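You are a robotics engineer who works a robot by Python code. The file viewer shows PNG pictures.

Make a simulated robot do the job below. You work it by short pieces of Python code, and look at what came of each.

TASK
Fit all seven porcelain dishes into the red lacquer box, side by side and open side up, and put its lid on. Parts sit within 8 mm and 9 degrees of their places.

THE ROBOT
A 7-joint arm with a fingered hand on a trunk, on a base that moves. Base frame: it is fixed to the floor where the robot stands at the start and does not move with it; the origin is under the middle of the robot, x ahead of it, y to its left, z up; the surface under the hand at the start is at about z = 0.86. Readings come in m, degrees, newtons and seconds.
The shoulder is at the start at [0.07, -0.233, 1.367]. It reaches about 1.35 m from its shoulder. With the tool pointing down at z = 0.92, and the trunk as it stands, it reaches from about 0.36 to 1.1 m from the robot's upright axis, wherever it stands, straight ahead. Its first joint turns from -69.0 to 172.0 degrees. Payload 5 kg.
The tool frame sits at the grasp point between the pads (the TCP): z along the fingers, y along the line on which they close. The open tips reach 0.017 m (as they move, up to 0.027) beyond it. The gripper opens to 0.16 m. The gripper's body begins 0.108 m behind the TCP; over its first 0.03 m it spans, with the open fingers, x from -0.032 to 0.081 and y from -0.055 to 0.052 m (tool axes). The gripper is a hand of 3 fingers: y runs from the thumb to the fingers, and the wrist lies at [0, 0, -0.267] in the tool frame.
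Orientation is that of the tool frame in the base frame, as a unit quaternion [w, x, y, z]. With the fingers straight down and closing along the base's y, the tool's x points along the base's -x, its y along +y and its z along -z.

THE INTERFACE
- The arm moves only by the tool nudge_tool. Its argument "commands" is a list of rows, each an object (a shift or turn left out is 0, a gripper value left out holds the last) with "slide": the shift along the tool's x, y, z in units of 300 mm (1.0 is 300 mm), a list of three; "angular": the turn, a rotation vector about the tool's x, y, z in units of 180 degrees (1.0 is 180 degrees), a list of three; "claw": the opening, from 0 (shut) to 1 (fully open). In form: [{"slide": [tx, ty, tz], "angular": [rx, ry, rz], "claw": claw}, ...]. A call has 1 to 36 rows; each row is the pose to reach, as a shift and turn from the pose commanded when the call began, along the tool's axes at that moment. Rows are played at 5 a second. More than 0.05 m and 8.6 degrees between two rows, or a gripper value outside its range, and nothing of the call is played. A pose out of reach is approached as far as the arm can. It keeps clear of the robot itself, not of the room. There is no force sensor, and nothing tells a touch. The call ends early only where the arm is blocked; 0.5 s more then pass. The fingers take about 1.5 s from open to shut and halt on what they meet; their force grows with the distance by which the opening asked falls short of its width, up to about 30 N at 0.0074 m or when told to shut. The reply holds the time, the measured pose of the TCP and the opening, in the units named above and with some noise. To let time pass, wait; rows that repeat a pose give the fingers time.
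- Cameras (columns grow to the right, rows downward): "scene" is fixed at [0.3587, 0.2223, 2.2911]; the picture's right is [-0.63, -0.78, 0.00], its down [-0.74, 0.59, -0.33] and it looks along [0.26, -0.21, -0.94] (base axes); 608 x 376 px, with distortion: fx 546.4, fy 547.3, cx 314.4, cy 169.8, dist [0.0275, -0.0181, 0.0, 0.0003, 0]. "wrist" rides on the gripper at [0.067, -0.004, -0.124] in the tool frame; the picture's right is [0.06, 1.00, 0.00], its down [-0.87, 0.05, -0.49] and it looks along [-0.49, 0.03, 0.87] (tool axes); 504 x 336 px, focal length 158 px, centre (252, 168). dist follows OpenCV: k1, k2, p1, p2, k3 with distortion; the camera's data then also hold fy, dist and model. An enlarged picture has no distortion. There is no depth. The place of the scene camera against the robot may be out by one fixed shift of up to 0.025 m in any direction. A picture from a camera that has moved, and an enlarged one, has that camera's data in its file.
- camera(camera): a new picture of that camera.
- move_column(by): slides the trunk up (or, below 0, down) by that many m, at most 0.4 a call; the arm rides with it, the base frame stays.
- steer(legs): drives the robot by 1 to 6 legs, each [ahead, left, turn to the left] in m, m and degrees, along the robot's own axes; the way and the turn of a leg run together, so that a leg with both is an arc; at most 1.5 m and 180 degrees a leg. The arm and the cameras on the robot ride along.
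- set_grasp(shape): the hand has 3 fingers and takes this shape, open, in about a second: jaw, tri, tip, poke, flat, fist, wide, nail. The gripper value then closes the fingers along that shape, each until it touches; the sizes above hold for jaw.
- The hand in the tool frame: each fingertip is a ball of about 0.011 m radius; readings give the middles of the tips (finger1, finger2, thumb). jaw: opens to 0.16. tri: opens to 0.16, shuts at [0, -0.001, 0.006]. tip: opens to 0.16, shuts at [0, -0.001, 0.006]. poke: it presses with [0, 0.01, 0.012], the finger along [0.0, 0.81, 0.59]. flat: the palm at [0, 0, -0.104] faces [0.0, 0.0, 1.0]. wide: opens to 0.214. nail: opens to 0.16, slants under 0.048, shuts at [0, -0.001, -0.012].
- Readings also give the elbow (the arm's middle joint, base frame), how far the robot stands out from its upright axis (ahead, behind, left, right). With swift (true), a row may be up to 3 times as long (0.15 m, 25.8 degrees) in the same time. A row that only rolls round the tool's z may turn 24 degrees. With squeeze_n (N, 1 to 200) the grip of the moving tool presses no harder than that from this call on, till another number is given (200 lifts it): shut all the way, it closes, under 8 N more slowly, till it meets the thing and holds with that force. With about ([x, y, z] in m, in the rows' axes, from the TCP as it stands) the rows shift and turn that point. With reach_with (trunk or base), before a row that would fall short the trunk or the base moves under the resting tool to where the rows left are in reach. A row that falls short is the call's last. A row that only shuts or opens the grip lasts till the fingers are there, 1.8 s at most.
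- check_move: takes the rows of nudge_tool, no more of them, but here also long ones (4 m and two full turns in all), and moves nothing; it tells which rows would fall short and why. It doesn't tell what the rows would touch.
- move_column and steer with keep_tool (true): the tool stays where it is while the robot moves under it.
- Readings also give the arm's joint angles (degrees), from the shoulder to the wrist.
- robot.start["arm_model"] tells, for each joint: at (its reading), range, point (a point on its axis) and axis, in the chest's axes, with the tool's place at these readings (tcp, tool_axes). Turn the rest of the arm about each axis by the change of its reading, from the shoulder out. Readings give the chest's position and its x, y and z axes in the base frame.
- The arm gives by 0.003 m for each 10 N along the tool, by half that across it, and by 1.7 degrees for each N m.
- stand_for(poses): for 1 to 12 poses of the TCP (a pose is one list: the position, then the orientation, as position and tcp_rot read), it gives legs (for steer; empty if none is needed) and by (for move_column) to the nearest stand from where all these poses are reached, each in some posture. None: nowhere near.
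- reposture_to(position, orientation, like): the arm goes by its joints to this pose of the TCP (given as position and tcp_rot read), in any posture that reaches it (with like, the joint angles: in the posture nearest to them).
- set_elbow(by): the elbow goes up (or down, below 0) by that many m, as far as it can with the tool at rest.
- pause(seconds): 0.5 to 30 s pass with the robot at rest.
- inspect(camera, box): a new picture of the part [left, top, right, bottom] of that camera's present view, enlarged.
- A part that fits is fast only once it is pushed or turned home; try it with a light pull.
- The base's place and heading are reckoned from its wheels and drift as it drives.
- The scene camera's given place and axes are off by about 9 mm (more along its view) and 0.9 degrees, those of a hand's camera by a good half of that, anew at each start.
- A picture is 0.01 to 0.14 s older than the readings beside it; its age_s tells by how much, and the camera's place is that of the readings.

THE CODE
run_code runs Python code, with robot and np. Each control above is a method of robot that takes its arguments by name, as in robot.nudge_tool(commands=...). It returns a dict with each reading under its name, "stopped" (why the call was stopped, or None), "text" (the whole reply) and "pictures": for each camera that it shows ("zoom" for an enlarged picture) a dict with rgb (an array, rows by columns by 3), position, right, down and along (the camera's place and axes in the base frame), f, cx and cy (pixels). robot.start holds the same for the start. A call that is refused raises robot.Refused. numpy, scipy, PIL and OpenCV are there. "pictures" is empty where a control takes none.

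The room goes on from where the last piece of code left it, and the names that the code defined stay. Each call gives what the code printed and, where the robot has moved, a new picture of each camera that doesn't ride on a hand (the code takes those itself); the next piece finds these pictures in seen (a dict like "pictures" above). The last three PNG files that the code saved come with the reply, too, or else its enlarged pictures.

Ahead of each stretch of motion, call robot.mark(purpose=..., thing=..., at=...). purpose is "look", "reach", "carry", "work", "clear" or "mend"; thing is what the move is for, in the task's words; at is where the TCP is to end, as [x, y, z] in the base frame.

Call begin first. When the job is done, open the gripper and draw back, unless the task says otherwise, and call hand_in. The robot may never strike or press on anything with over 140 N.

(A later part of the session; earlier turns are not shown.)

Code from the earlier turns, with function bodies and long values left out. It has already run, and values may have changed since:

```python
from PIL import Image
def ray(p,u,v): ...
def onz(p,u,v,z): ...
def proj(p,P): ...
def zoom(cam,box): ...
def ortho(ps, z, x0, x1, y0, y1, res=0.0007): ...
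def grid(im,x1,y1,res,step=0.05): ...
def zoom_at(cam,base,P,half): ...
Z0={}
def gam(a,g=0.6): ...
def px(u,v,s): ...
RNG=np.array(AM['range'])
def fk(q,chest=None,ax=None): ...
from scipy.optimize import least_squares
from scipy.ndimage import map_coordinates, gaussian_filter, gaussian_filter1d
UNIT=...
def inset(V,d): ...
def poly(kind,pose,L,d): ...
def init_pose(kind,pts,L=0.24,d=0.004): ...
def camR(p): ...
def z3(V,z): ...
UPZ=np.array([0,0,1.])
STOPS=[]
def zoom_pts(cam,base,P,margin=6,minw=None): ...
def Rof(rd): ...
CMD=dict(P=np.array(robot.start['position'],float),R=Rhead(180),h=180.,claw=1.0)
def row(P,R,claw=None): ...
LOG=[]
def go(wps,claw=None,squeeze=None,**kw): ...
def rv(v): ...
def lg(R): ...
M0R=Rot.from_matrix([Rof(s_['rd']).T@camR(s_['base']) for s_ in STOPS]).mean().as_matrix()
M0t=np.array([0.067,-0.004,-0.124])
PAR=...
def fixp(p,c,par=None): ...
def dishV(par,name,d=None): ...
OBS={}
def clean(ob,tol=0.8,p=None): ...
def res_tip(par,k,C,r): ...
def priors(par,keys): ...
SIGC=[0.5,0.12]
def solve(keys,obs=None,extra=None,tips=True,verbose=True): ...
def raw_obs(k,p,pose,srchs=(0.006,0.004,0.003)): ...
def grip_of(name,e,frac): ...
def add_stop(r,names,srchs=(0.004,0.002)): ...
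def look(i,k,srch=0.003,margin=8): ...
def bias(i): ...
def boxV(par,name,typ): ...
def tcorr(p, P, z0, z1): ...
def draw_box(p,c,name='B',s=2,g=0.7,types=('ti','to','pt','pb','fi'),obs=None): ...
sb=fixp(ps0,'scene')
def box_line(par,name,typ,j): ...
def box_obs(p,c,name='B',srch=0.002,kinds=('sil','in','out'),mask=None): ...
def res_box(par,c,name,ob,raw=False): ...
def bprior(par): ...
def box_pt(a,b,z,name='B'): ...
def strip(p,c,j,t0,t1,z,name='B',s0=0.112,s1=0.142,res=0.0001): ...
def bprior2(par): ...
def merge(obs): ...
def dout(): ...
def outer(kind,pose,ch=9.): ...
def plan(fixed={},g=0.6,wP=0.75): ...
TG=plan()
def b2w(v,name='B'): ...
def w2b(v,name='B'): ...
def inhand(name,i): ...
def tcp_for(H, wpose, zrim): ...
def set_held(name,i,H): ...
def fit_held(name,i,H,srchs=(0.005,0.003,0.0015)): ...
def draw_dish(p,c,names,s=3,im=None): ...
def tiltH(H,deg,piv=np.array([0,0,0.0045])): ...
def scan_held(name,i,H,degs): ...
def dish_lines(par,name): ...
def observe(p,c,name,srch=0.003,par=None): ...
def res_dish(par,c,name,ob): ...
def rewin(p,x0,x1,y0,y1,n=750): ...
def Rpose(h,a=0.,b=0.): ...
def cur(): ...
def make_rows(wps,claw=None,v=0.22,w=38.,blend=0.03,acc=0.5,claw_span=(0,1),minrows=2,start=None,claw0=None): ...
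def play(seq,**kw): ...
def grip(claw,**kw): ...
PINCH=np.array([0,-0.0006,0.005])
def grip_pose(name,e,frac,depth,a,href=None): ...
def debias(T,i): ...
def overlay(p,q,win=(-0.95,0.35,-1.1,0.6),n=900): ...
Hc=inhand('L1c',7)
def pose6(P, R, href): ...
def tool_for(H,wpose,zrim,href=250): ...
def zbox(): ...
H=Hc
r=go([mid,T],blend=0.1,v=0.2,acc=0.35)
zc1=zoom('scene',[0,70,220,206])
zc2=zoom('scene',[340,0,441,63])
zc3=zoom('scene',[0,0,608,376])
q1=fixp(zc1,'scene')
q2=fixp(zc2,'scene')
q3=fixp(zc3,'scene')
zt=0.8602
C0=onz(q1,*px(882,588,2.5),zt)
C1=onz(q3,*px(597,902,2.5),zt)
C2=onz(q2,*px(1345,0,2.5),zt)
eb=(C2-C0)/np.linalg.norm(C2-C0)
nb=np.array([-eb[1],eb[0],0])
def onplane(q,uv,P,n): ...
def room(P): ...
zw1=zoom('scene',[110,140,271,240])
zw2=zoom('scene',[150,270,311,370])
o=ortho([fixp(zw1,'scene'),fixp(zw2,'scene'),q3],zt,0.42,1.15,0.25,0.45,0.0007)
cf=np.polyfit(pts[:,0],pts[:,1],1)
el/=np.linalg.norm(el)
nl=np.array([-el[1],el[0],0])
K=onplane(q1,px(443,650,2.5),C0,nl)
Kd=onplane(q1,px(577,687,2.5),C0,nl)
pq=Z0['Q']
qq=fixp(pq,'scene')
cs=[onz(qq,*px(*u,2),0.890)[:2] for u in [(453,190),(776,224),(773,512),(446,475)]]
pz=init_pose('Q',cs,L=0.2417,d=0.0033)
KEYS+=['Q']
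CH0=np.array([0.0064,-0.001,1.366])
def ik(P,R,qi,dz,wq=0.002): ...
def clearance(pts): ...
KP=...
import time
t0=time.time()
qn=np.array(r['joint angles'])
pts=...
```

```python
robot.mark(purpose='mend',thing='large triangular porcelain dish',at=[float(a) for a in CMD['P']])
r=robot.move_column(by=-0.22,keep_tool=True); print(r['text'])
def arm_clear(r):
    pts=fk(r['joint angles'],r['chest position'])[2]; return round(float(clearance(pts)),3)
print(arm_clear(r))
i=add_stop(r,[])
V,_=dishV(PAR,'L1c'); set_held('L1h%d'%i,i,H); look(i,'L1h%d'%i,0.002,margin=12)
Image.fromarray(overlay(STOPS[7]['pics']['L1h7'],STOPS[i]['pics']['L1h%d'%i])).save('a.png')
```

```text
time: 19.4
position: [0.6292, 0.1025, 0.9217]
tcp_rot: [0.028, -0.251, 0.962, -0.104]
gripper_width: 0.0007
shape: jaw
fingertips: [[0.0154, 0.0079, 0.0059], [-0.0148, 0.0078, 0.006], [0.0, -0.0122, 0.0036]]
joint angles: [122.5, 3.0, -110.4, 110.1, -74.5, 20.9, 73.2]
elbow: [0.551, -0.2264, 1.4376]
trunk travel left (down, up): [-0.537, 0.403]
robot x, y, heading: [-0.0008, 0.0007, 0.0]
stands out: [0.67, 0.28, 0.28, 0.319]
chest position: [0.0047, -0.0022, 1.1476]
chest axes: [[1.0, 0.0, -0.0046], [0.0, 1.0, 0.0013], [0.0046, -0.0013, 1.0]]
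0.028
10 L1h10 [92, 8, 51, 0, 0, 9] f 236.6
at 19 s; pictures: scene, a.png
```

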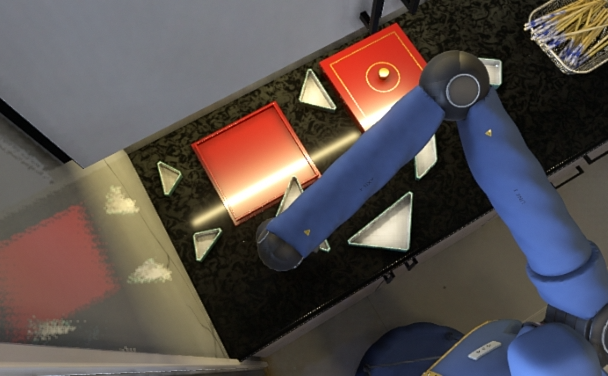

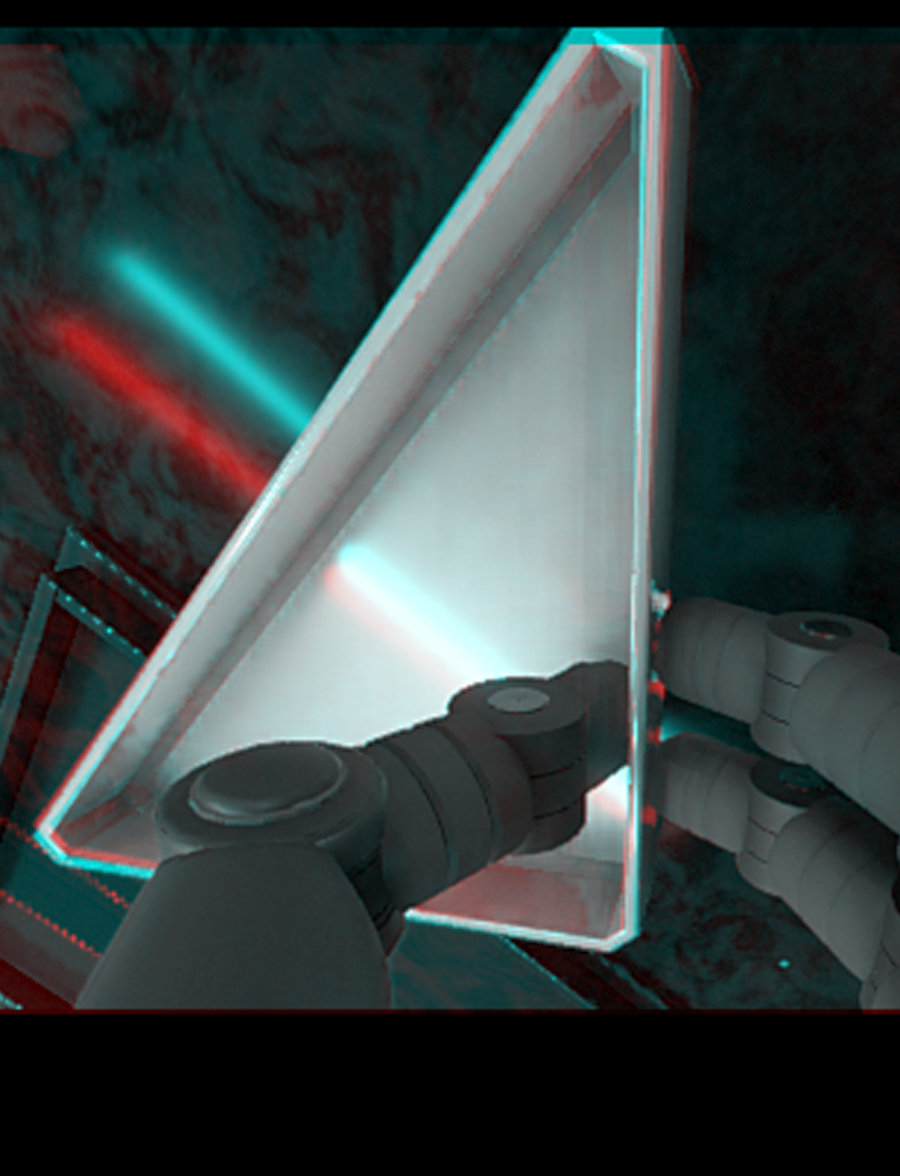

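```python
ZL=[zoom('scene',[315,15,445,135]),zoom('scene',[334,42,435,105]),zoom('scene',[305,10,406,73]),zoom('scene',[360,10,461,73]),zoom('scene',[315,75,416,138])]
def moveH(H,x):
    Rr=rv(x[3:]); return PINCH+x[:3]/1000+Rr@(H[0]-PINCH),Rr@H[1]
def fit_held(name,i,H,srchs=(0.004,0.002),sig=(0.4,0.3,0.5,1.5,1.0,1.0)):
    set_held(name,i,H); look(i,name,srchs[0],margin=12); p=STOPS[i]['pics'][name]; x=np.zeros(6)
    for sr in srchs:
        ob=clean(observe(p,i,name,sr),p=p); OBS[(i,name)]=ob
        def res(x):
            set_held(name,i,moveH(H,x)); return np.r_[res_dish(PAR,i,name,ob),x/sig]
        s=least_squares(res,x,loss='soft_l1',f_scale=1.5); x=s.x; set_held(name,i,moveH(H,x))
    print(name,'change in hand',x.round(2),'+-',np.sqrt(np.diag(np.linalg.inv(s.jac.T@s.jac))).round(2),'cost',round(s.cost,1),[len(o) for o in ob],'world',PAR[name].round(1))
    return moveH(H,x)
_=fit_held('L1h8',8,Hc)
H=fit_held('L1h10',10,Hc)
CMD.update(P=np.array(r['position']),R=Rof(r)); q=pose6(CMD['P'],CMD['R'],210); CMD.update(h=q[3],a=q[4],b=q[5]); STOPS[10]['cmd']=dict(CMD)
T=tool_for(H,b2w(TG['LB']+[0,4,0]),zbox()+0.023); print(T); T[4]=12.3; T[5]=0
def chk6(wps): return robot.check_move(commands=[row(w[:3],Rpose(*w[3:])) for w in wps])['text']
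print(chk6([T]))
robot.mark(purpose='carry',thing='large triangular porcelain dish',at=[float(T[0]),float(T[1]),float(T[2]-0.023)])
r=go([T],v=0.14,acc=0.3); print(r['elbow'],arm_clear(r))
i=add_stop(r,[])
Image.fromarray(draw_box(STOPS[i]['base'],i,s=3,g=0.9,types=('ti','pt'))).save('a.png')
```

```text
8 L1h8 [125, 11, 73, 0, 0, 9] f 236.6
L1h8 change in hand [ 0.09  0.23  2.58  3.33  0.06 -1.52] +- [0.31 0.09 0.33 0.47 0.68 0.1 ] cost 22.1 [125, 13, 75, 0, 0, 9] world [592.2  86.3 344.3 927.2  -3.3  -1.6]
10 L1h10 [123, 11, 77, 0, 0, 9] f 236.6
L1h10 change in hand [ 0.06  0.23  2.64  3.51  0.06 -1.57] +- [0.3  0.09 0.33 0.47 0.67 0.1 ] cost 21.8 [126, 13, 78, 0, 0, 9] world [657.1  55.1 346.2 932.9  -3.4  -2. ]
[8.30880849e-01 4.62439679e-03 9.12167647e-01 2.14396368e+02
 8.45097035e+00 2.68490658e-02]
every row is in reach
fingertips at the last pose, as now bent (base frame): [[0.814, 0.002, 0.905], [0.839, 0.019, 0.905], [0.837, -0.005, 0.911]]
t 21.9 n 11 stopped None pos [0.8284, 0.0032, 0.9111] err mm [-2.5 -1.4 -1.1] rot err [-0.16  0.4   0.07] w 0.0007 j [121.5, 6.6, -124.5, 90.5, -69.5, 22.6, 43.8]
[0.56, -0.2664, 1.4211] 0.025
at 22 s; pictures: scene, a.png
```

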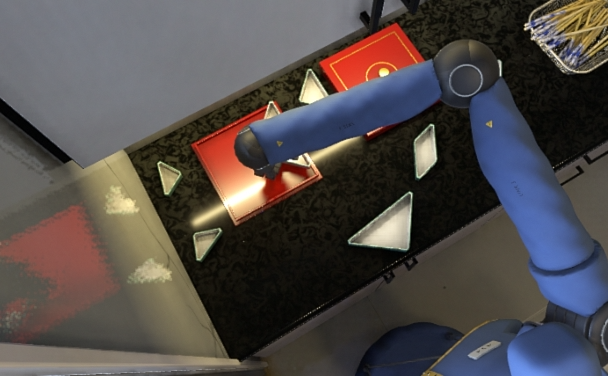

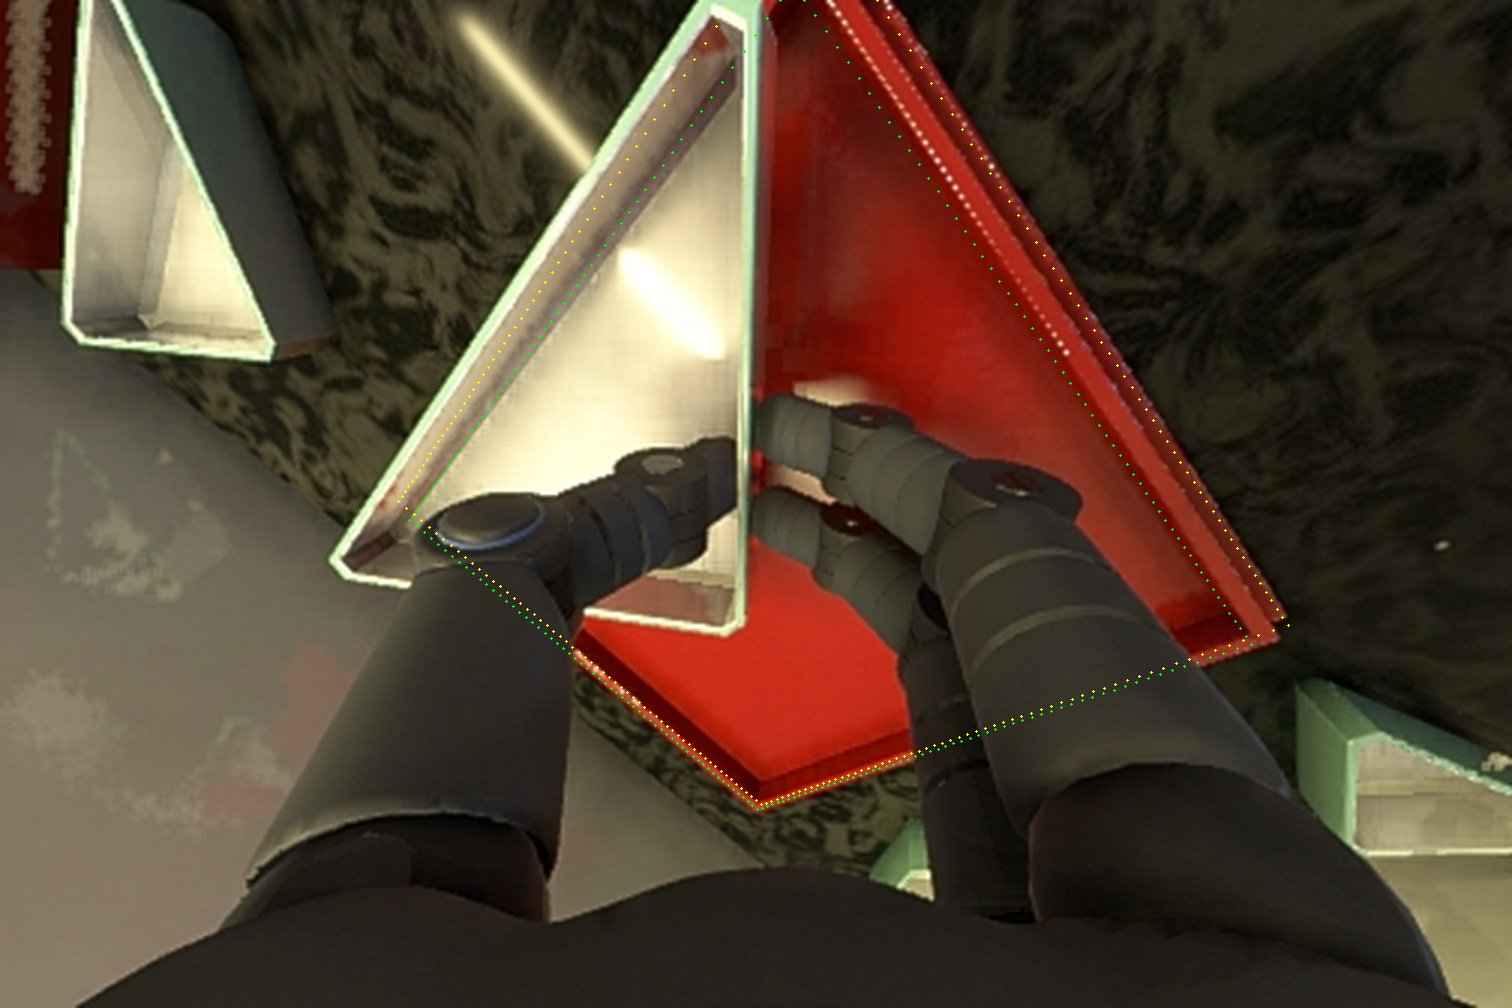

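```python
PAR['bs']=np.zeros(3)
_sp=lambda par,i:(np.array(STOPS[i]['rd']['position'])+par.get('st%d'%i,np.zeros(6))[:3]/1000, Rof(STOPS[i]['rd'])@rv(par.get('st%d'%i,np.zeros(6))[3:]))
def stop_pose(par,i):
    P,R=_sp(par,i)
    if i<9: Rz=rv([0,0,par['bs'][2]]); return Rz@P+np.r_[par['bs'][:2]/1000,0],Rz@R
    return P,R
def priors(par,keys):
    out=[]
    if 'm1' in keys: out+=[par['m1']/[4,4,4,.5,.5,.5],par['m0']/[.3,.3,.3,.2,.2,.2],(par['tipr']-[11,11,0,0])/[.4,.4,.4,.4]]
    if 'sc' in keys: out+=[par['sc']/[15,15,20,.8,.8,.8]]
    if 'geo' in keys: out+=[(par['geo']-[240.5,3,886])/[3,1,6]]
    if 'bs' in keys: out+=[par['bs']/[2,2,0.2]]
    for i,s_ in enumerate(STOPS):
        k='st%d'%i
        if k in keys:
            P,R=_sp(par,i); out.append(par[k]/[.6,.6,.6,.12,.12,.12])
            out.append((P+R@(M0t+par['m0'][:3]/1000)-s_['base']['position'])*1000/SIGC[0])
            out.append(lg(camR(s_['base']).T@R@M0R@rv(par['m0'][3:]))/SIGC[1])
    return out
def look_box(i,name='B',srch=0.0025,tiles=None):
    st=STOPS[i]; b=fixp(st['base'],i); ps=[]
    V=boxV(PAR,name,'to')
    for j in range(4):
        for t0,t1 in ((0,.5),(.5,1)):
            X=np.linspace(V[j]+(V[(j+1)%4]-V[j])*t0,V[j]+(V[(j+1)%4]-V[j])*t1,15); uv,Z=proj(b,X)
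            ok=(Z>0.03)&(uv[:,0]>0)&(uv[:,0]<504)&(uv[:,1]>0)&(uv[:,1]<300)
            if ok.sum()>3: ps.append((j,zoom_pts('wrist',b,X[ok],margin=8)))
    st['boxpics']=ps; obs_box(i,name,srch)
def obs_box(i,name='B',srch=0.002):
    OBS[(i,name)]=merge([{k:v for k,v in box_obs(p,i,name,srch=srch).items() if k[1]==j} for j,p in STOPS[i]['boxpics']])
    print(i,res_box(PAR,i,name,OBS[(i,name)],raw=True))
i=11
look_box(i); look(i,'M',0.003); look(i,'S2',0.003)
H11=fit_held('L1h11',i,H)
zs=zoom_pts('scene',sb,dishV(PAR,'L1h11')[0],margin=3); STOPS[i]['pics']['scene']=zs
Image.fromarray(draw_dish(zs,'scene',['L1h11'],s=2.5)).save('a.png')
```

```text
11 [('to', 1, 'sil', 17, -2.2), ('to', 2, 'sil', 31, -2.1), ('pt', 3, 'sil', 23, 1.7)]
11 M [86, 0, 0, 0, 0, 0] f 401.5
11 S2 [0, 35, 0, 0, 0, 0] f 864.1
11 L1h11 [128, 8, 88, 0, 0, 9] f 240.2
L1h11 change in hand [-0.19 -0.65  0.25 -1.38 -0.08  0.3 ] +- [0.32 0.07 0.24 0.21 0.66 0.06] cost 12.5 [127, 16, 88, 0, 9, 9] world [860.9 -42.5 351.  920.7  -2.   -1.1]
at 22 s; pictures: a.png
```

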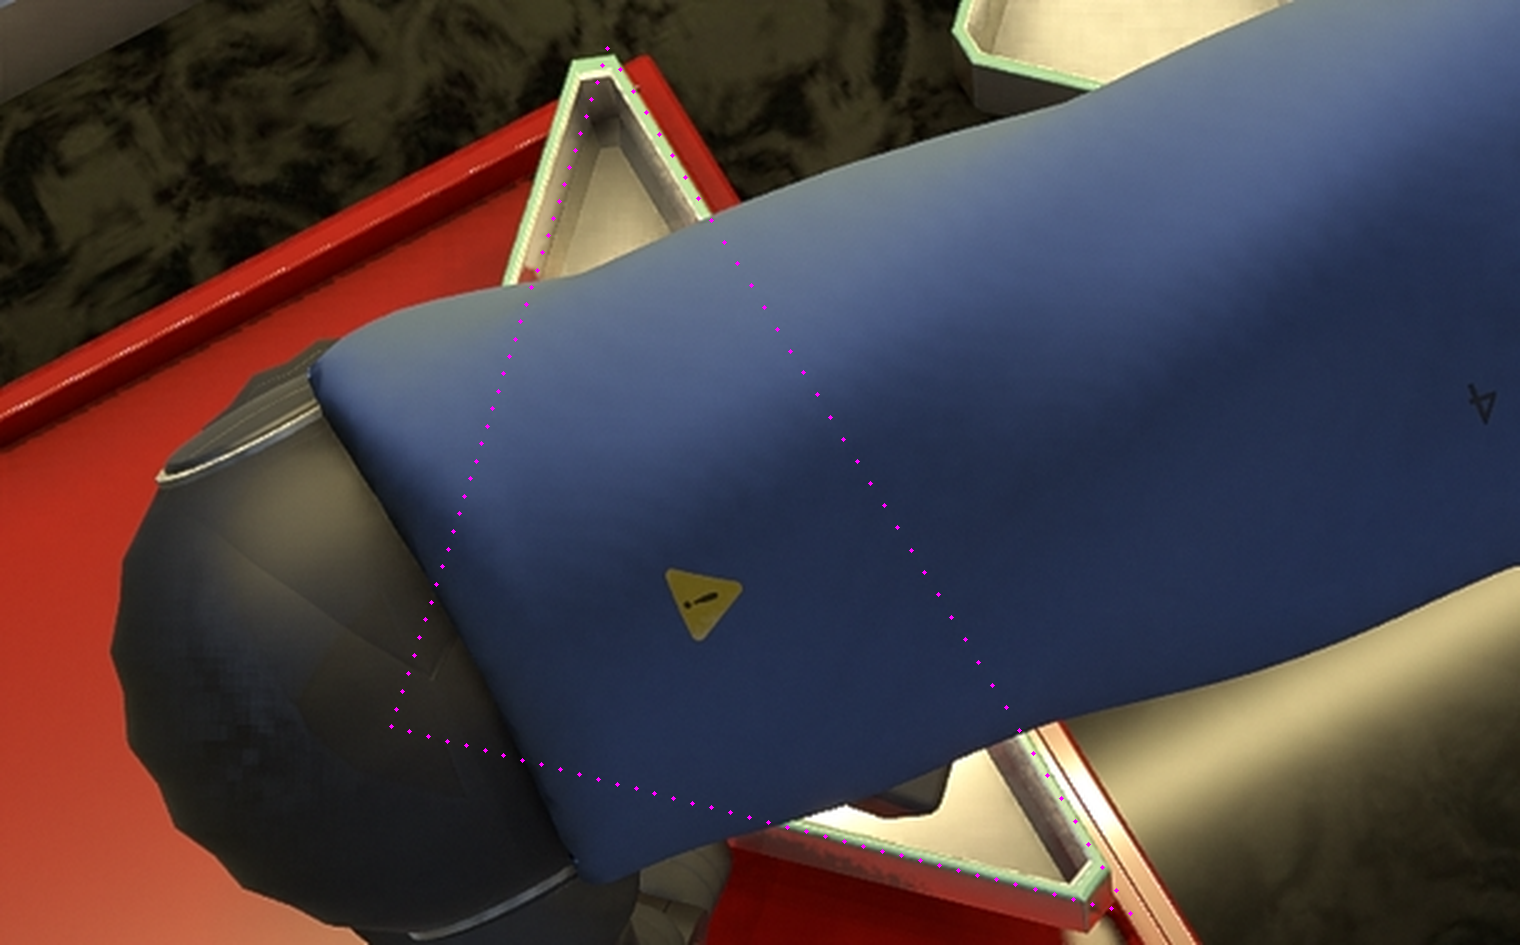

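```python
def reobs(i,k,srch,c=None,p=None):
    c=i if c is None else c; p=STOPS[i]['pics'][k] if p is None else p
    OBS[(c,k)]=clean(observe(p,c,k,srch),p=p); print(c,k,[len(o) for o in OBS[(c,k)]])
obs_box(11,srch=0.006); reobs(11,'M',0.007); reobs(11,'S2',0.007); reobs(11,'L1h11',0.005,'scene',zs)
def held_prior(name,i,H,sig):
    def f(par):
        x=par[name]; P,R=stop_pose(par,i); Rd=rv([x[4],x[5],0])@rv([0,0,x[2]]); t=np.array([x[0],x[1],x[3]])/1000
        Rr=R.T@Rd@H[1].T; d=R.T@(t-P)-PINCH-Rr@(H[0]-PINCH)
        return np.r_[d*1000,lg(Rr)]/sig
    return f
KEYS+=['bs','st11','L1h11']
def use(*held): return {k:v for k,v in OBS.items() if 'h' not in k[1] or k[1] in held}
hp=held_prior('L1h11',11,Hc,np.array([.6,.5,2,3,1.5,1.5]))
t0=time.time()
s=solve(KEYS,obs=use('L1h11'),extra=lambda par:np.r_[bprior2(par),hp(par)],verbose=False)
obs_box(11,srch=0.002); reobs(11,'M',0.003); reobs(11,'S2',0.003); reobs(11,'L1h11',0.002,'scene',zs); reobs(11,'L1h11',0.002)
s=solve(KEYS,obs=use('L1h11'),extra=lambda par:np.r_[bprior2(par),hp(par)],verbose=2); print(time.time()-t0, hp(PAR)*[.6,.5,2,3,1.5,1.5])
print(res_box(PAR,11,'B',OBS[(11,'B')],raw=True))
Image.fromarray(draw_dish(zs,'scene',['L1h11'],s=2.5)).save('a.png')
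```

```text
11 [('pt', 0, 'sil', 8, 4.55), ('to', 1, 'sil', 46, -2.4), ('to', 2, 'sil', 31, -2.1), ('pt', 3, 'sil', 71, 2.1)]
11 M [84, 57, 59, 0, 0, 0]
11 S2 [25, 35, 22, 0, 0, 0]
scene L1h11 [44, 6, 38, 0, 0, 0]
11 [('to', 1, 'sil', 51, -0.1), ('ti', 1, 'in', 56, -0.25), ('to', 2, 'sil', 31, -0.0), ('ti', 2, 'in', 31, -0.38), ('pt', 3, 'sil', 72, -0.3)]
11 M [85, 59, 59, 0, 8, 9]
11 S2 [28, 35, 22, 0, 8, 9]
scene L1h11 [46, 33, 38, 8, 5, 0]
11 L1h11 [126, 15, 87, 0, 8, 9]
cost 259.1 n 5819
m0 [-0.44 -0.28 -0.32  0.01  0.02 -0.02] +- [0.32 0.29 0.3  0.06 0.06 0.06]
m1 [-2.95  0.36 -1.93 -0.24  0.26  0.28] +- [0.26 0.37 0.43 0.06 0.08 0.11]
sc [-1.45 21.69 -8.34  0.34  0.12  0.34] +- [2.2  2.06 2.84 0.06 0.08 0.13]
geo [240.73   3.23 890.66] +- [0.64 0.05 0.64]
tipr [10.73 11.52  1.46  0.05] +- [0.22 0.32 0.49 0.37]
S1 [975.75 249.77 158.55] +- [1.08 0.9  0.18]
S2 [767.9  275.15 -72.16] +- [0.95 0.88 0.17]
M [ 922.43 -217.59   -8.89] +- [1.09 0.78 0.16]
P [ 593.42 -339.33  141.33] +- [1.28 1.05 0.15]
L1 [581.71  87.91 -17.27] +- [0.88 0.84 0.15]
L2 [ 496.85 -119.29   89.24] +- [1.06 0.96 0.15]
L1g [582.83  88.13 -17.47] +- [1.   0.92 0.16]
B [870.46  35.12  -8.8 ] +- [0.84 0.59 0.15]
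bgeo [241.76   6.17 270.32 881.51 867.29 860.87] +- [0.64 0.14 0.65 0.7  0.78 0.77]
st0 [ 0.43 -0.86 -0.55  0.09 -0.05 -0.  ] +- [0.35 0.37 0.49 0.06 0.06 0.06]
st1 [ 0.17  0.3   0.35 -0.12 -0.01  0.04] +- [0.33 0.33 0.31 0.07 0.06 0.06]
st2 [-0.12  0.07 -0.16 -0.03  0.01  0.04] +- [0.33 0.33 0.28 0.08 0.08 0.07]
st3 [ 0.81 -0.54  0.39  0.12  0.06 -0.05] +- [0.48 0.46 0.31 0.08 0.07 0.08]
L1b [587.69  85.56 342.27] +- [1.04 1.   0.17]
st6 [-0.1   0.    0.29 -0.12  0.02 -0.01] +- [0.48 0.48 0.29 0.08 0.08 0.08]
ch [7.   7.19 7.02] +- [0.05 0.11 0.51]
L1c [586.71  85.65 342.64] +- [1.05 1.08 0.17]
st7 [ 0.18  0.56 -0.18 -0.24  0.08 -0.01] +- [0.49 0.62 0.3  0.09 0.09 0.09]
Q [ 662.73 -643.49 -135.75] +- [1.86 1.62 0.19]
bs [-1.15  0.65 -0.13] +- [1.   1.25 0.08]
st11 [ 0.94  0.06  1.6   0.06  0.06 -0.12] +- [0.76 0.47 0.27 0.06 0.07 0.08]
L1h11 [ 8.6204e+02 -4.1800e+01  3.5071e+02  9.2334e+02 -3.3400e+00  5.0000e-02] +- [0.85 0.57 0.15 0.62 0.22 0.16]
44.67220330238342 [-0.43767613 -0.2130534   2.15548505  2.4729379   1.62824518 -1.24944934]
[('to', 1, 'sil', 51, 0.11), ('ti', 1, 'in', 56, -0.02), ('to', 2, 'sil', 31, 0.08), ('ti', 2, 'in', 31, -0.28), ('pt', 3, 'sil', 72, -0.04)]
at 22 s; pictures: a.png
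```

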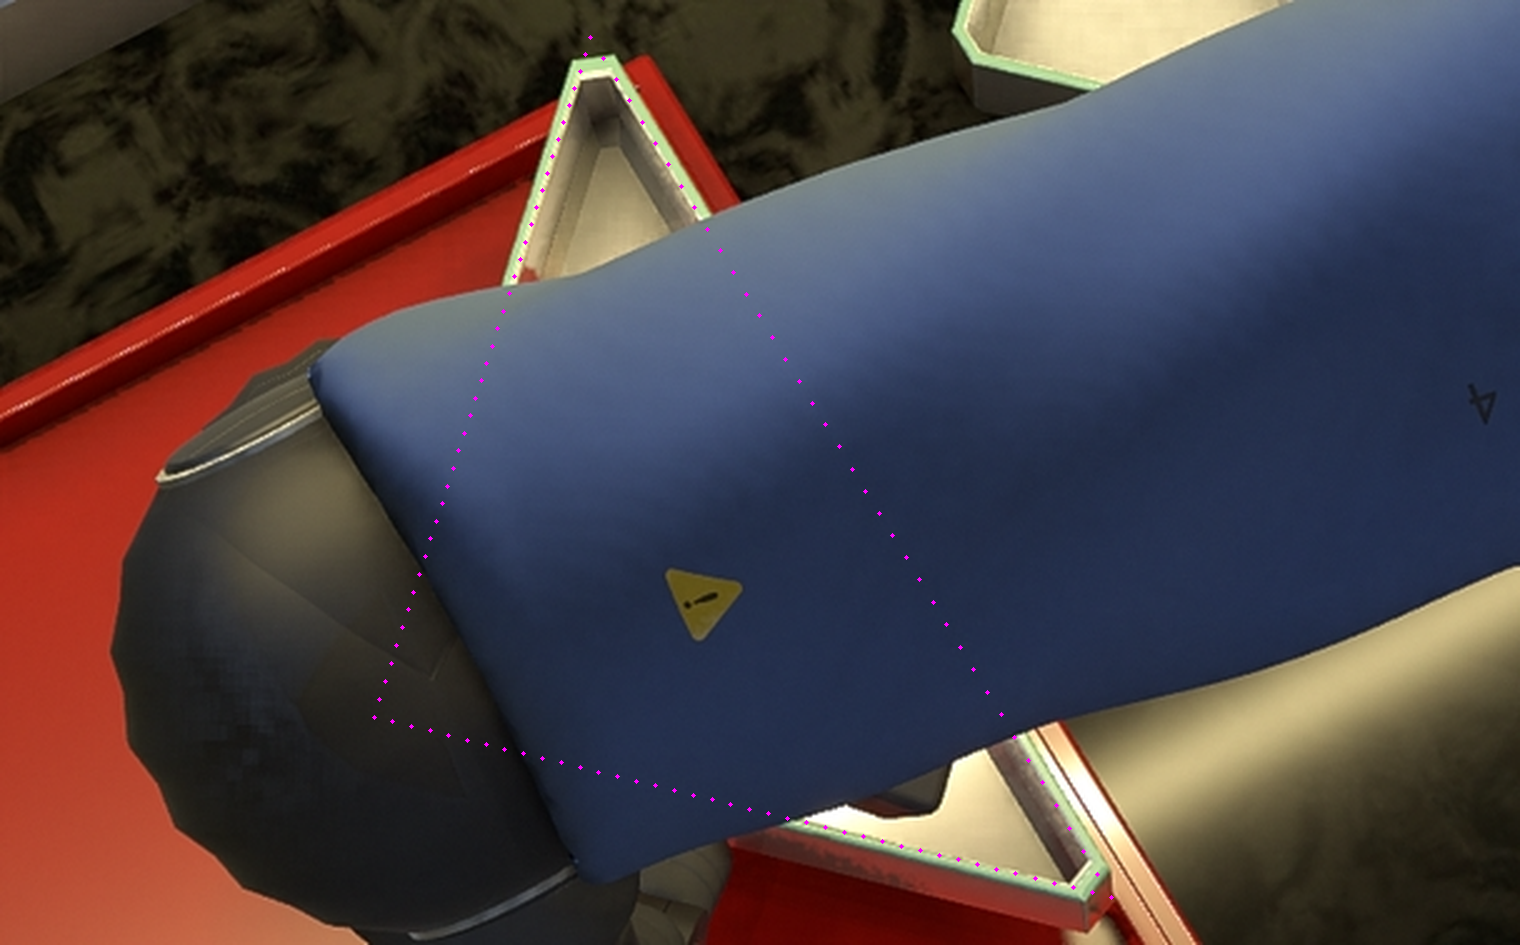

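```python
def debias(T,i):
    P,R=stop_pose(PAR,i); c=STOPS[i]['cmd']
    dR=R@c['R'].T
    return pose6(np.array(T[:3])-(P-c['P']),dR.T@Rpose(*T[3:]),T[3])
def local(i,held,H,others=(),sig=(.5,.4,0.7,1.5,1.0,1.0),box='B',free=(),verbose=True):
    ks=['st%d'%i]+([held] if held else [])+list(free)
    ob={k:v for k,v in OBS.items() if k[0]==i or (k[1] in ks)}
    hp=held_prior(held,i,H,np.array(sig)) if held else (lambda par:np.zeros(0))
    s=solve(ks,obs=ob,extra=hp,verbose=2 if verbose else False)
    if held and verbose: print('change in hand',(hp(PAR)*sig).round(2),'| in box',w2b(PAR[held][:3],box).round(2),'above floor',round(PAR[held][3]-zbox()*1000,2),'tilt',PAR[held][4:].round(2))
    return inhand(held,i) if held else None
TG=plan(); H=inhand('L1h11',11)
T=tool_for(H,b2w(TG['LB']+[0,3,0]),zbox()+0.003); print(T); T=debias(T,11); print(T,cur())
c=cur(); mid=T.copy(); mid[2]=c[2]-0.004
r=go([mid,T],v=0.06,w=15,acc=0.15,blend=0.01)
i=add_stop(r,[]); name='L1h%d'%i
def measure_held(i,name,H,others=(),box='B',scene=True,sig=(.5,.4,0.7,1.5,1.0,1.0)):
    set_held(name,i,H); look(i,name,0.004,margin=12); look_box(i,box,srch=0.003)
    for k in others: look(i,k,0.003)
    if scene:
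        zs=zoom_pts('scene',sb,dishV(PAR,name)[0],margin=3,minw=101); STOPS[i]['pics']['scene']=zs; reobs(i,name,0.003,'scene',zs)
    local(i,name,H,sig=sig,box=box,verbose=False)
    reobs(i,name,0.002); obs_box(i,box,0.0015)
    for k in others:
        if k in STOPS[i]['pics']: reobs(i,k,0.002)
    if scene: reobs(i,name,0.002,'scene',zs)
    return local(i,name,H,sig=sig,box=box)
H=measure_held(i,name,H,['M'])
print(TG['LB'],bias(i))
Image.fromarray(draw_dish(STOPS[i]['pics']['scene'],'scene',[name],s=2.5)).save('a.png')
Image.fromarray(draw_box(STOPS[i]['base'],i,s=3,g=0.9,types=('ti',))).save('b.png')
```

```text
play 3.05 [('LB', 'w', 0.6), ('LA', 'w', 0.6), ('LA', 'LB', 0.6), ('So', 'w', 0.6), ('So', 'LA', 8.1), ('Q', 'So', 2.1), ('Q', 'LA', 0.6), ('Si', 'Q', 0.6), ('Si', 'LB', 0.6), ('P', 'w', 2.3), ('P', 'Si', 2.3), ('P', 'LB', 0.6), ('M', 'w', 3.1), ('M', 'w', 3.1), ('M', 'Q', 3.1), ('M', 'P', 3.1)]
[ 8.27261964e-01  2.95037209e-03  8.92056094e-01  2.14814935e+02
  9.47182848e+00 -1.46603850e+00]
[ 8.28800527e-01  4.31131932e-03  8.91520273e-01  2.14865871e+02
  9.57443142e+00 -1.92197674e+00] [8.30880849e-01 4.62439679e-03 9.12167647e-01 2.14396368e+02
 1.23000000e+01 0.00000000e+00]
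t 23.1 n 5 stopped None pos [0.8272, 0.0055, 0.8906] err mm [-1.6  1.2 -0.9] rot err [ 0.16  0.4  -0.02] w 0.0007 j [119.8, 9.1, -123.6, 92.5, -66.8, 20.2, 44.7]
12 L1h12 [124, 15, 84, 0, 9, 9] f 241.6
12 [('pt', 0, 'sil', 70, -2.3), ('to', 1, 'sil', 36, -1.8), ('to', 2, 'sil', 33, -0.9), ('ti', 2, 'in', 19, -1.26), ('pt', 3, 'sil', 69, -0.4), ('ti', 3, 'in', 68, -1.67)]
12 M [0, 36, 0, 0, 0, 0] f 519.6
scene L1h12 [21, 20, 45, 8, 9, 0]
12 L1h12 [120, 15, 84, 0, 9, 9]
12 [('pt', 0, 'sil', 72, -0.2), ('ti', 1, 'in', 43, -0.31), ('to', 1, 'sil', 37, -0.1), ('to', 2, 'sil', 33, 0.1), ('ti', 2, 'in', 34, -0.36), ('pt', 3, 'sil', 70, 0.3), ('ti', 3, 'in', 54, 0.82)]
12 M [0, 40, 41, 0, 0, 9]
scene L1h12 [32, 20, 50, 9, 9, 0]
cost 52.8 n 808
st12 [-0.14 -1.65  1.91 -0.11 -0.07 -0.03] +- [0.13 0.09 0.16 0.05 0.06 0.03]
L1h12 [ 8.6013e+02 -4.1410e+01  3.5116e+02  9.0112e+02 -1.5000e-01 -1.7000e-01] +- [0.09 0.09 0.04 0.19 0.23 0.15]
change in hand [-0.09 -0.03 -0.36  0.07  0.08  0.07] | in box [ 1.500e+00 -7.721e+01 -4.000e-02] above floor 4.04 tilt [-0.15 -0.17]
[  1.85468182 -81.13657331   0.        ] (array([-0.0017421 , -0.00046466,  0.00098935]), np.float64(-0.002600681502315183))
at 23 s; pictures: scene, a.png, b.png
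```

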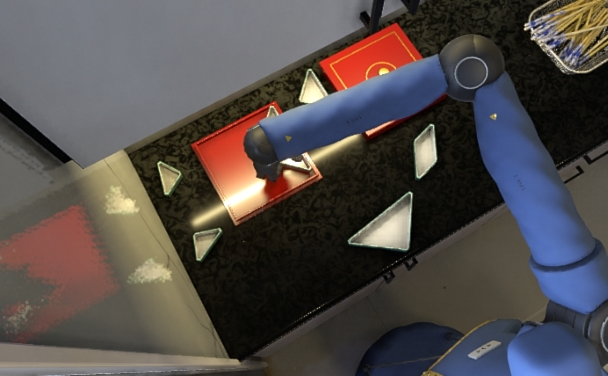

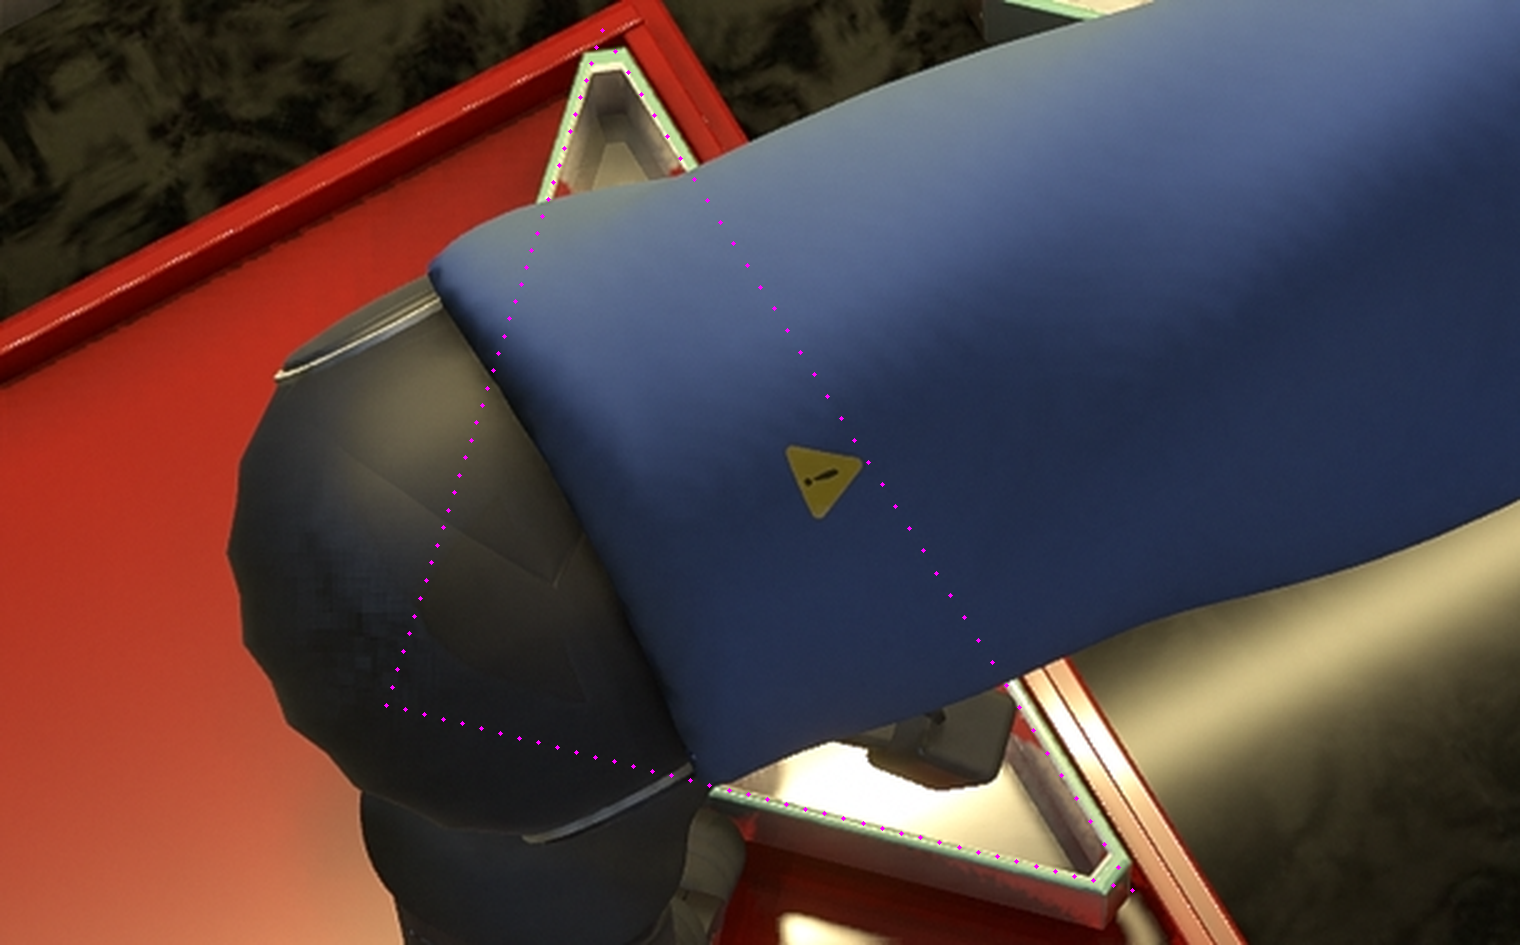

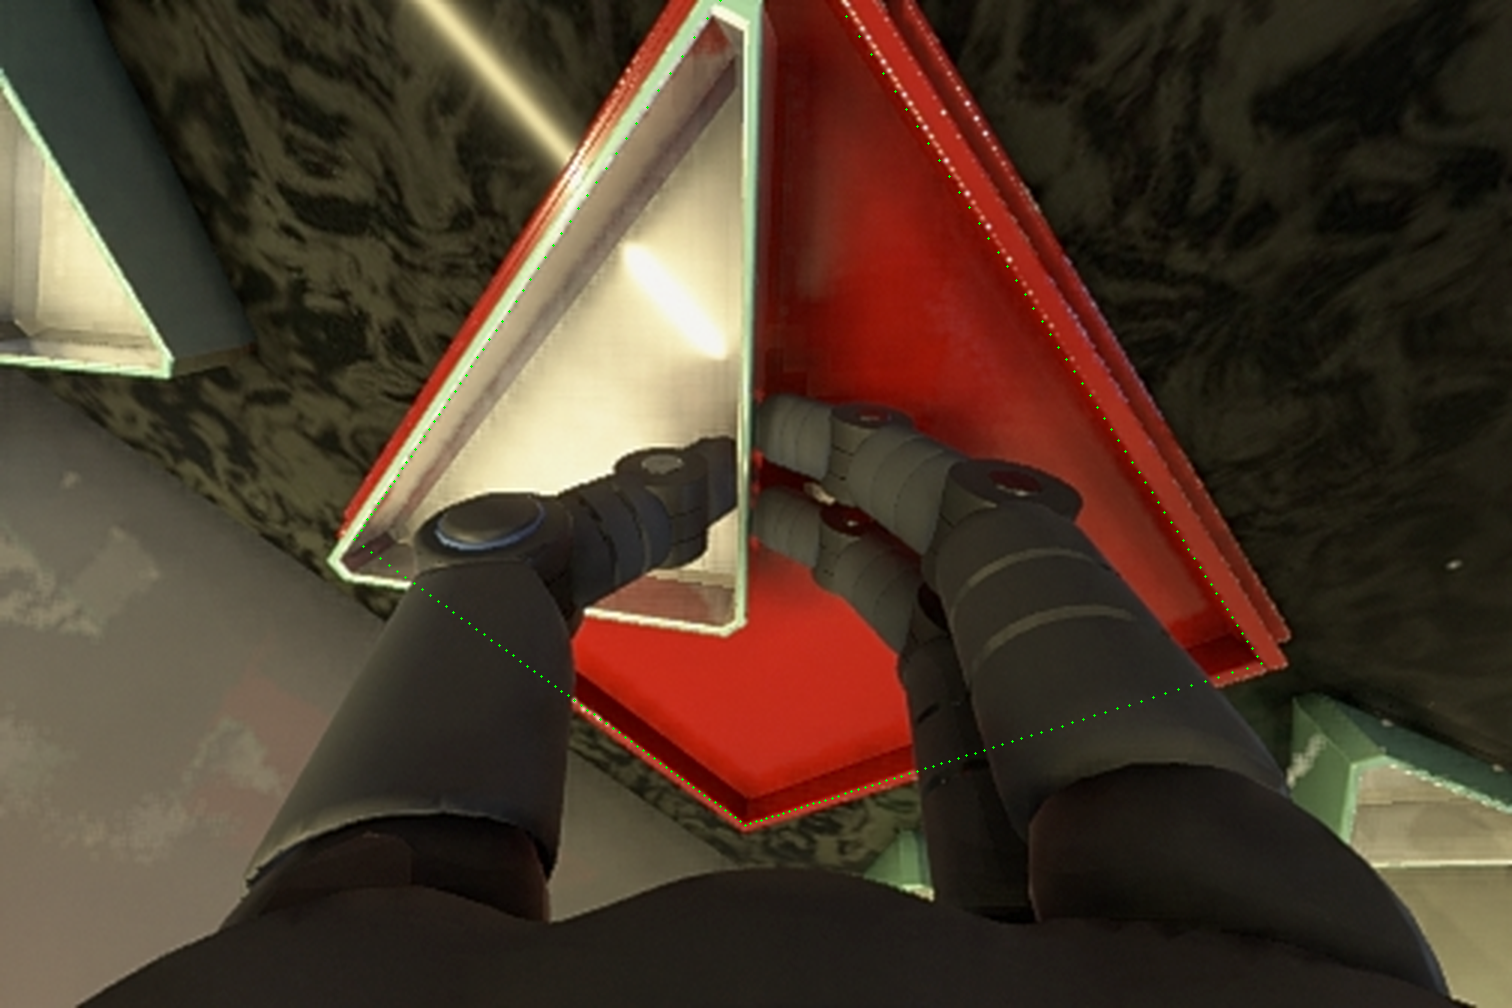

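```python
T=debias(tool_for(H,b2w(TG['LB']),zbox()),i); c=cur(); T[4:]=c[4:]; print(T-c)
mid=T.copy(); mid[2]=T[2]+0.0015
seq=make_rows([mid,T],v=0.02,acc=0.05,blend=0.002)
r=play(seq)
robot.mark(purpose='clear',thing='large triangular porcelain dish',at=[float(T[0]),float(T[1]),0.93])
r=grip(0.11)
i=add_stop(r,[])
def measure_placed(i,name,guess,others=(),box='B',scene=True):
    PAR[name]=np.array(guess[:3],float); look(i,name,0.004,margin=10); look_box(i,box,srch=0.003)
    for k in others: look(i,k,0.003)
    if scene:
        zs=zoom_pts('scene',sb,dishV(PAR,name)[0],margin=3,minw=101); STOPS[i]['pics']['scene']=zs; reobs(i,name,0.003,'scene',zs)
    local(i,None,None,free=[name],verbose=False)
    reobs(i,name,0.002); obs_box(i,box,0.0015)
    for k in others:
        if k in STOPS[i]['pics']: reobs(i,k,0.002)
    if scene: reobs(i,name,0.002,'scene',zs)
    local(i,None,None,free=[name]); print(name,'in box',w2b(PAR[name],box).round(2))
# names ending in '_in' stand on the box floor
PAR['dz']=np.array([PAR['bgeo'][4]-PAR['bgeo'][5]])
def dishV(par,name,d=None):
    x=par[name]; L,d0,zr=par['geo']/1000; d=d0 if d is None else d
    if len(x)==3: return z3(poly(name[0],[x[0]/1000,x[1]/1000,x[2]],L,d),zr+(par['dz'][0]/1000 if '_in' in name else 0)),UPZ
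    R=rv([x[4],x[5],0])@rv([0,0,x[2]])
    return z3(inset(UNIT[name[0]]*L,d),0)@R.T+np.array([x[0],x[1],x[3]])/1000,R[:,2]
def zbox(): return (PAR['geo'][2]+PAR['dz'][0])/1000
measure_placed(i,'LB_in',b2w(TG['LB']),['M'])
local(i,None,None,free=['LB_in','dz']); print(w2b(PAR['LB_in']),TG['LB'])
Image.fromarray(draw_dish(STOPS[i]['pics']['scene'],'scene',['LB_in'],s=2.5)).save('a.png')
```

```text
[-0.0003069  -0.00393919 -0.00381757  0.03872964  0.          0.        ]
t 24.3 n 4 stopped None pos [0.8287, 0.0018, 0.8875] err mm [ 0.2  1.4 -0.2] rot err [0.02 0.49 0.02] w 0.0011 j [119.6, 9.4, -123.7, 92.6, -66.7, 19.9, 44.6]
t 25.7 n 1 stopped None pos [0.827, 0.0015, 0.8888] err mm [-1.5  1.1  1.1] rot err [0.16 0.41 0.02] w 0.0173 j [119.6, 9.3, -123.8, 92.7, -66.8, 19.7, 44.6]
13 LB_in [99, 10, 92, 0, 9, 8] f 243.9
13 [('pt', 0, 'sil', 70, -1.9), ('to', 1, 'sil', 48, -0.7), ('ti', 1, 'in', 23, -0.82), ('to', 2, 'sil', 36, 0.5), ('ti', 2, 'in', 37, 0.13), ('pt', 3, 'sil', 69, 0.5), ('ti', 3, 'in', 67, -1.07)]
13 M [0, 38, 0, 0, 0, 6] f 469.0
scene LB_in [23, 20, 48, 9, 9, 0]
13 LB_in [100, 8, 92, 0, 9, 9]
13 [('pt', 0, 'sil', 72, -0.2), ('to', 1, 'sil', 50, 0.2), ('ti', 1, 'in', 52, 0.08), ('to', 2, 'sil', 35, 0.3), ('ti', 2, 'in', 36, -0.07), ('pt', 3, 'sil', 70, 0.2), ('ti', 3, 'in', 55, 0.61)]
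13 M [0, 41, 34, 0, 0, 9]
scene LB_in [23, 21, 49, 9, 9, 0]
cost 86.4 n 795
st13 [ 0.46 -1.4   0.76  0.02  0.01  0.05] +- [0.11 0.09 0.14 0.04 0.05 0.03]
LB_in [860.27 -45.35  -8.86] +- [0.09 0.06 0.04]
LB_in in box [ 2.240e+00 -8.109e+01 -7.000e-02]
cost 74.3 n 795
st13 [ 0.55 -1.53  0.52  0.01  0.01  0.03] +- [0.11 0.09 0.14 0.04 0.05 0.03]
LB_in [860.56 -45.51  -8.86] +- [0.11 0.06 0.04]
dz [5.73] +- [0.14]
[ 2.55110174e+00 -8.11960120e+01 -6.17531217e-02] [  1.85468182 -81.13657331   0.        ]
at 26 s; pictures: scene, a.png
```

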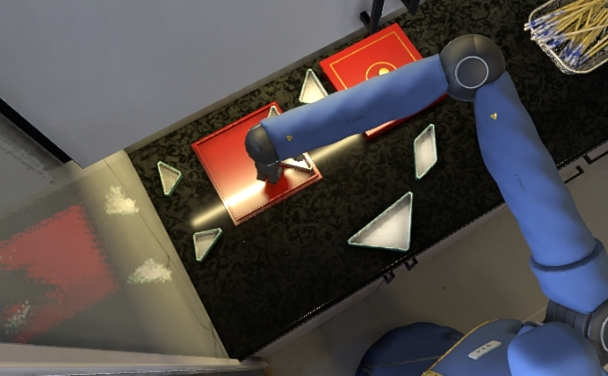

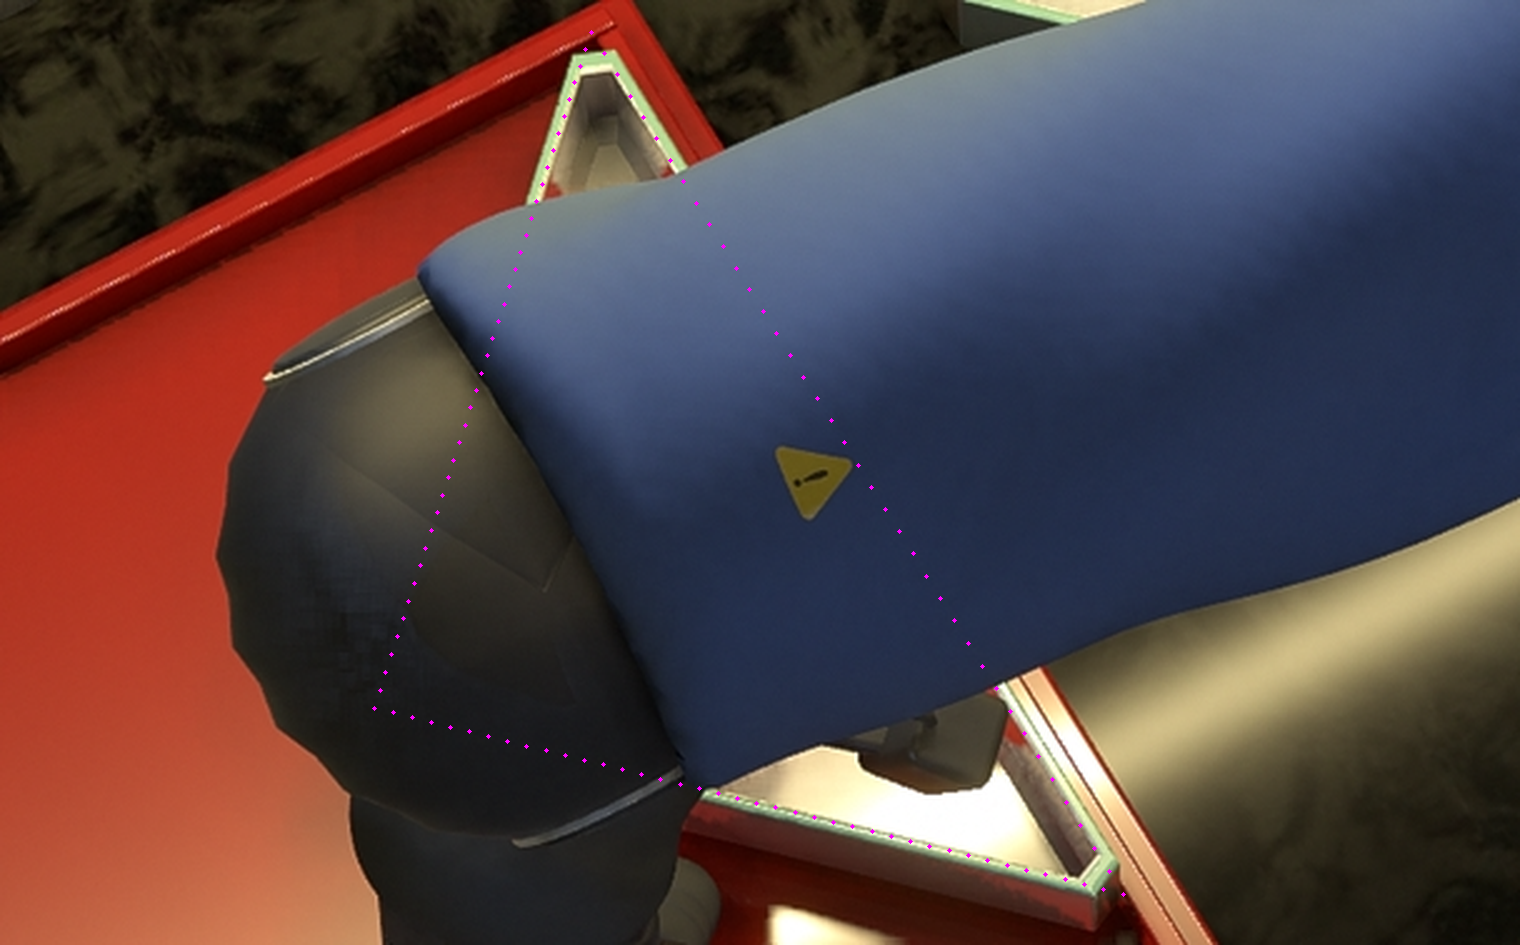

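```python
KEYS+=['LB_in','dz','st13']
def reach(name,e,frac,depth,a,thing,href,via=(),claw=0.13,zup=0.935,hover=0.031,i_bias=None,v=0.24,pre=()):
    G=grip_pose(name,e,frac,depth,a,href); T=G.copy(); T[2]=G[2]+depth+hover-0.008
    T[:3]-=[-0.0012,0.0002,0]
    c=cur(); u=c.copy(); u[2]=zup; w=T.copy(); w[2]=max(T[2]+0.012,zup)
    wps=[u]+[np.array(x,float) for x in via]+[w,T]
    print(chk6(wps)[:200])
    robot.mark(purpose='reach',thing=thing,at=[float(x) for x in G[:3]])
    seq=make_rows(wps,claw=claw,claw_span=(0.25,0.8),v=v,blend=[0.014]+[0.08]*len(via)+[0.03],acc=0.45)
    r=play(seq); print('elbow',r['elbow'],arm_clear(r)); return r
r=reach('L2',1,0.67,0.013,11.5,'second large triangular porcelain dish',224,zup=0.94)
i=add_stop(r,[])
def measure_pick(i,name,others=(),scene=False):
    look(i,name,0.004,margin=10)
    for k in others: look(i,k,0.004)
    local(i,None,None,verbose=False)
    for k in [name,*others]:
        if k in STOPS[i]['pics']: reobs(i,k,0.002)
    local(i,None,None); print('bias',bias(i))
measure_pick(i,'L2')
# the box is free in the scene view now
def scene_box(name='B',srch=0.002,spots=[(0.06,-0.125),(0.125,-0.06),(0.125,0.06),(0.06,0.125),(-0.06,0.125),(-0.125,0.06),(-0.06,-0.125),(-0.125,-0.06)],kinds=('sil',)):
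    ps=[zoom_at('scene',sb,box_pt(a,b,0.875,name),45) for a,b in spots]
    ob=merge([box_obs(p,'scene',name,srch=srch,kinds=kinds) for p in ps]); print('scene box',res_box(PAR,'scene',name,ob,raw=True)); return ob
def scene_dish(k,srch=0.002):
    zs=zoom_pts('scene',sb,dishV(PAR,k)[0],margin=3,minw=101); reobs(None,k,srch,'scene',zs); return zs
_=scene_box(); zs=scene_dish('LB_in')
Image.fromarray(draw_dish(zs,'scene',['LB_in'],s=2.5)).save('a.png')
Image.fromarray(draw_dish(STOPS[i]['base'],i,['L2'],s=3)).save('b.png')
```

```text
would fall short: row 2, 3 (row 2: joint 4 at its end (1 is at the shoulder); short by 0.006 m and 0.0 degrees; the last pose is in reach with the trunk moved by -0.05 m; with reach_with the robot loo
t 28.3 n 12 stopped None pos [0.4646, -0.078, 0.9354] err mm [ 6.1  2.1 17. ] rot err [-0.07 -0.04  0.19] w 0.0194 j [132.5, 20.1, -110.8, 144.1, -67.0, 16.9, 74.9]
elbow [0.4742, -0.3898, 1.5008] 0.109
14 L2 [52, 78, 86, 0, 9, 9] f 331.2
14 L2 [66, 78, 85, 9, 9, 9]
cost 22.1 n 268
st14 [ 1.16 -1.55  0.18  0.06 -0.02 -0.12] +- [0.1  0.11 0.18 0.07 0.07 0.05]
bias (array([0.00726964, 0.00058514, 0.01713654]), np.float64(-0.05777515003833855))
scene box [('pt', 0, 'sil', 149, 0.2), ('pt', 1, 'sil', 167, 0.1), ('pt', 2, 'sil', 141, -0.0), ('pb', 3, 'sil', 147, 0.1)]
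scene LB_in [100, 92, 88, 9, 9, 9]
at 28 s; pictures: scene, a.png, b.png
```

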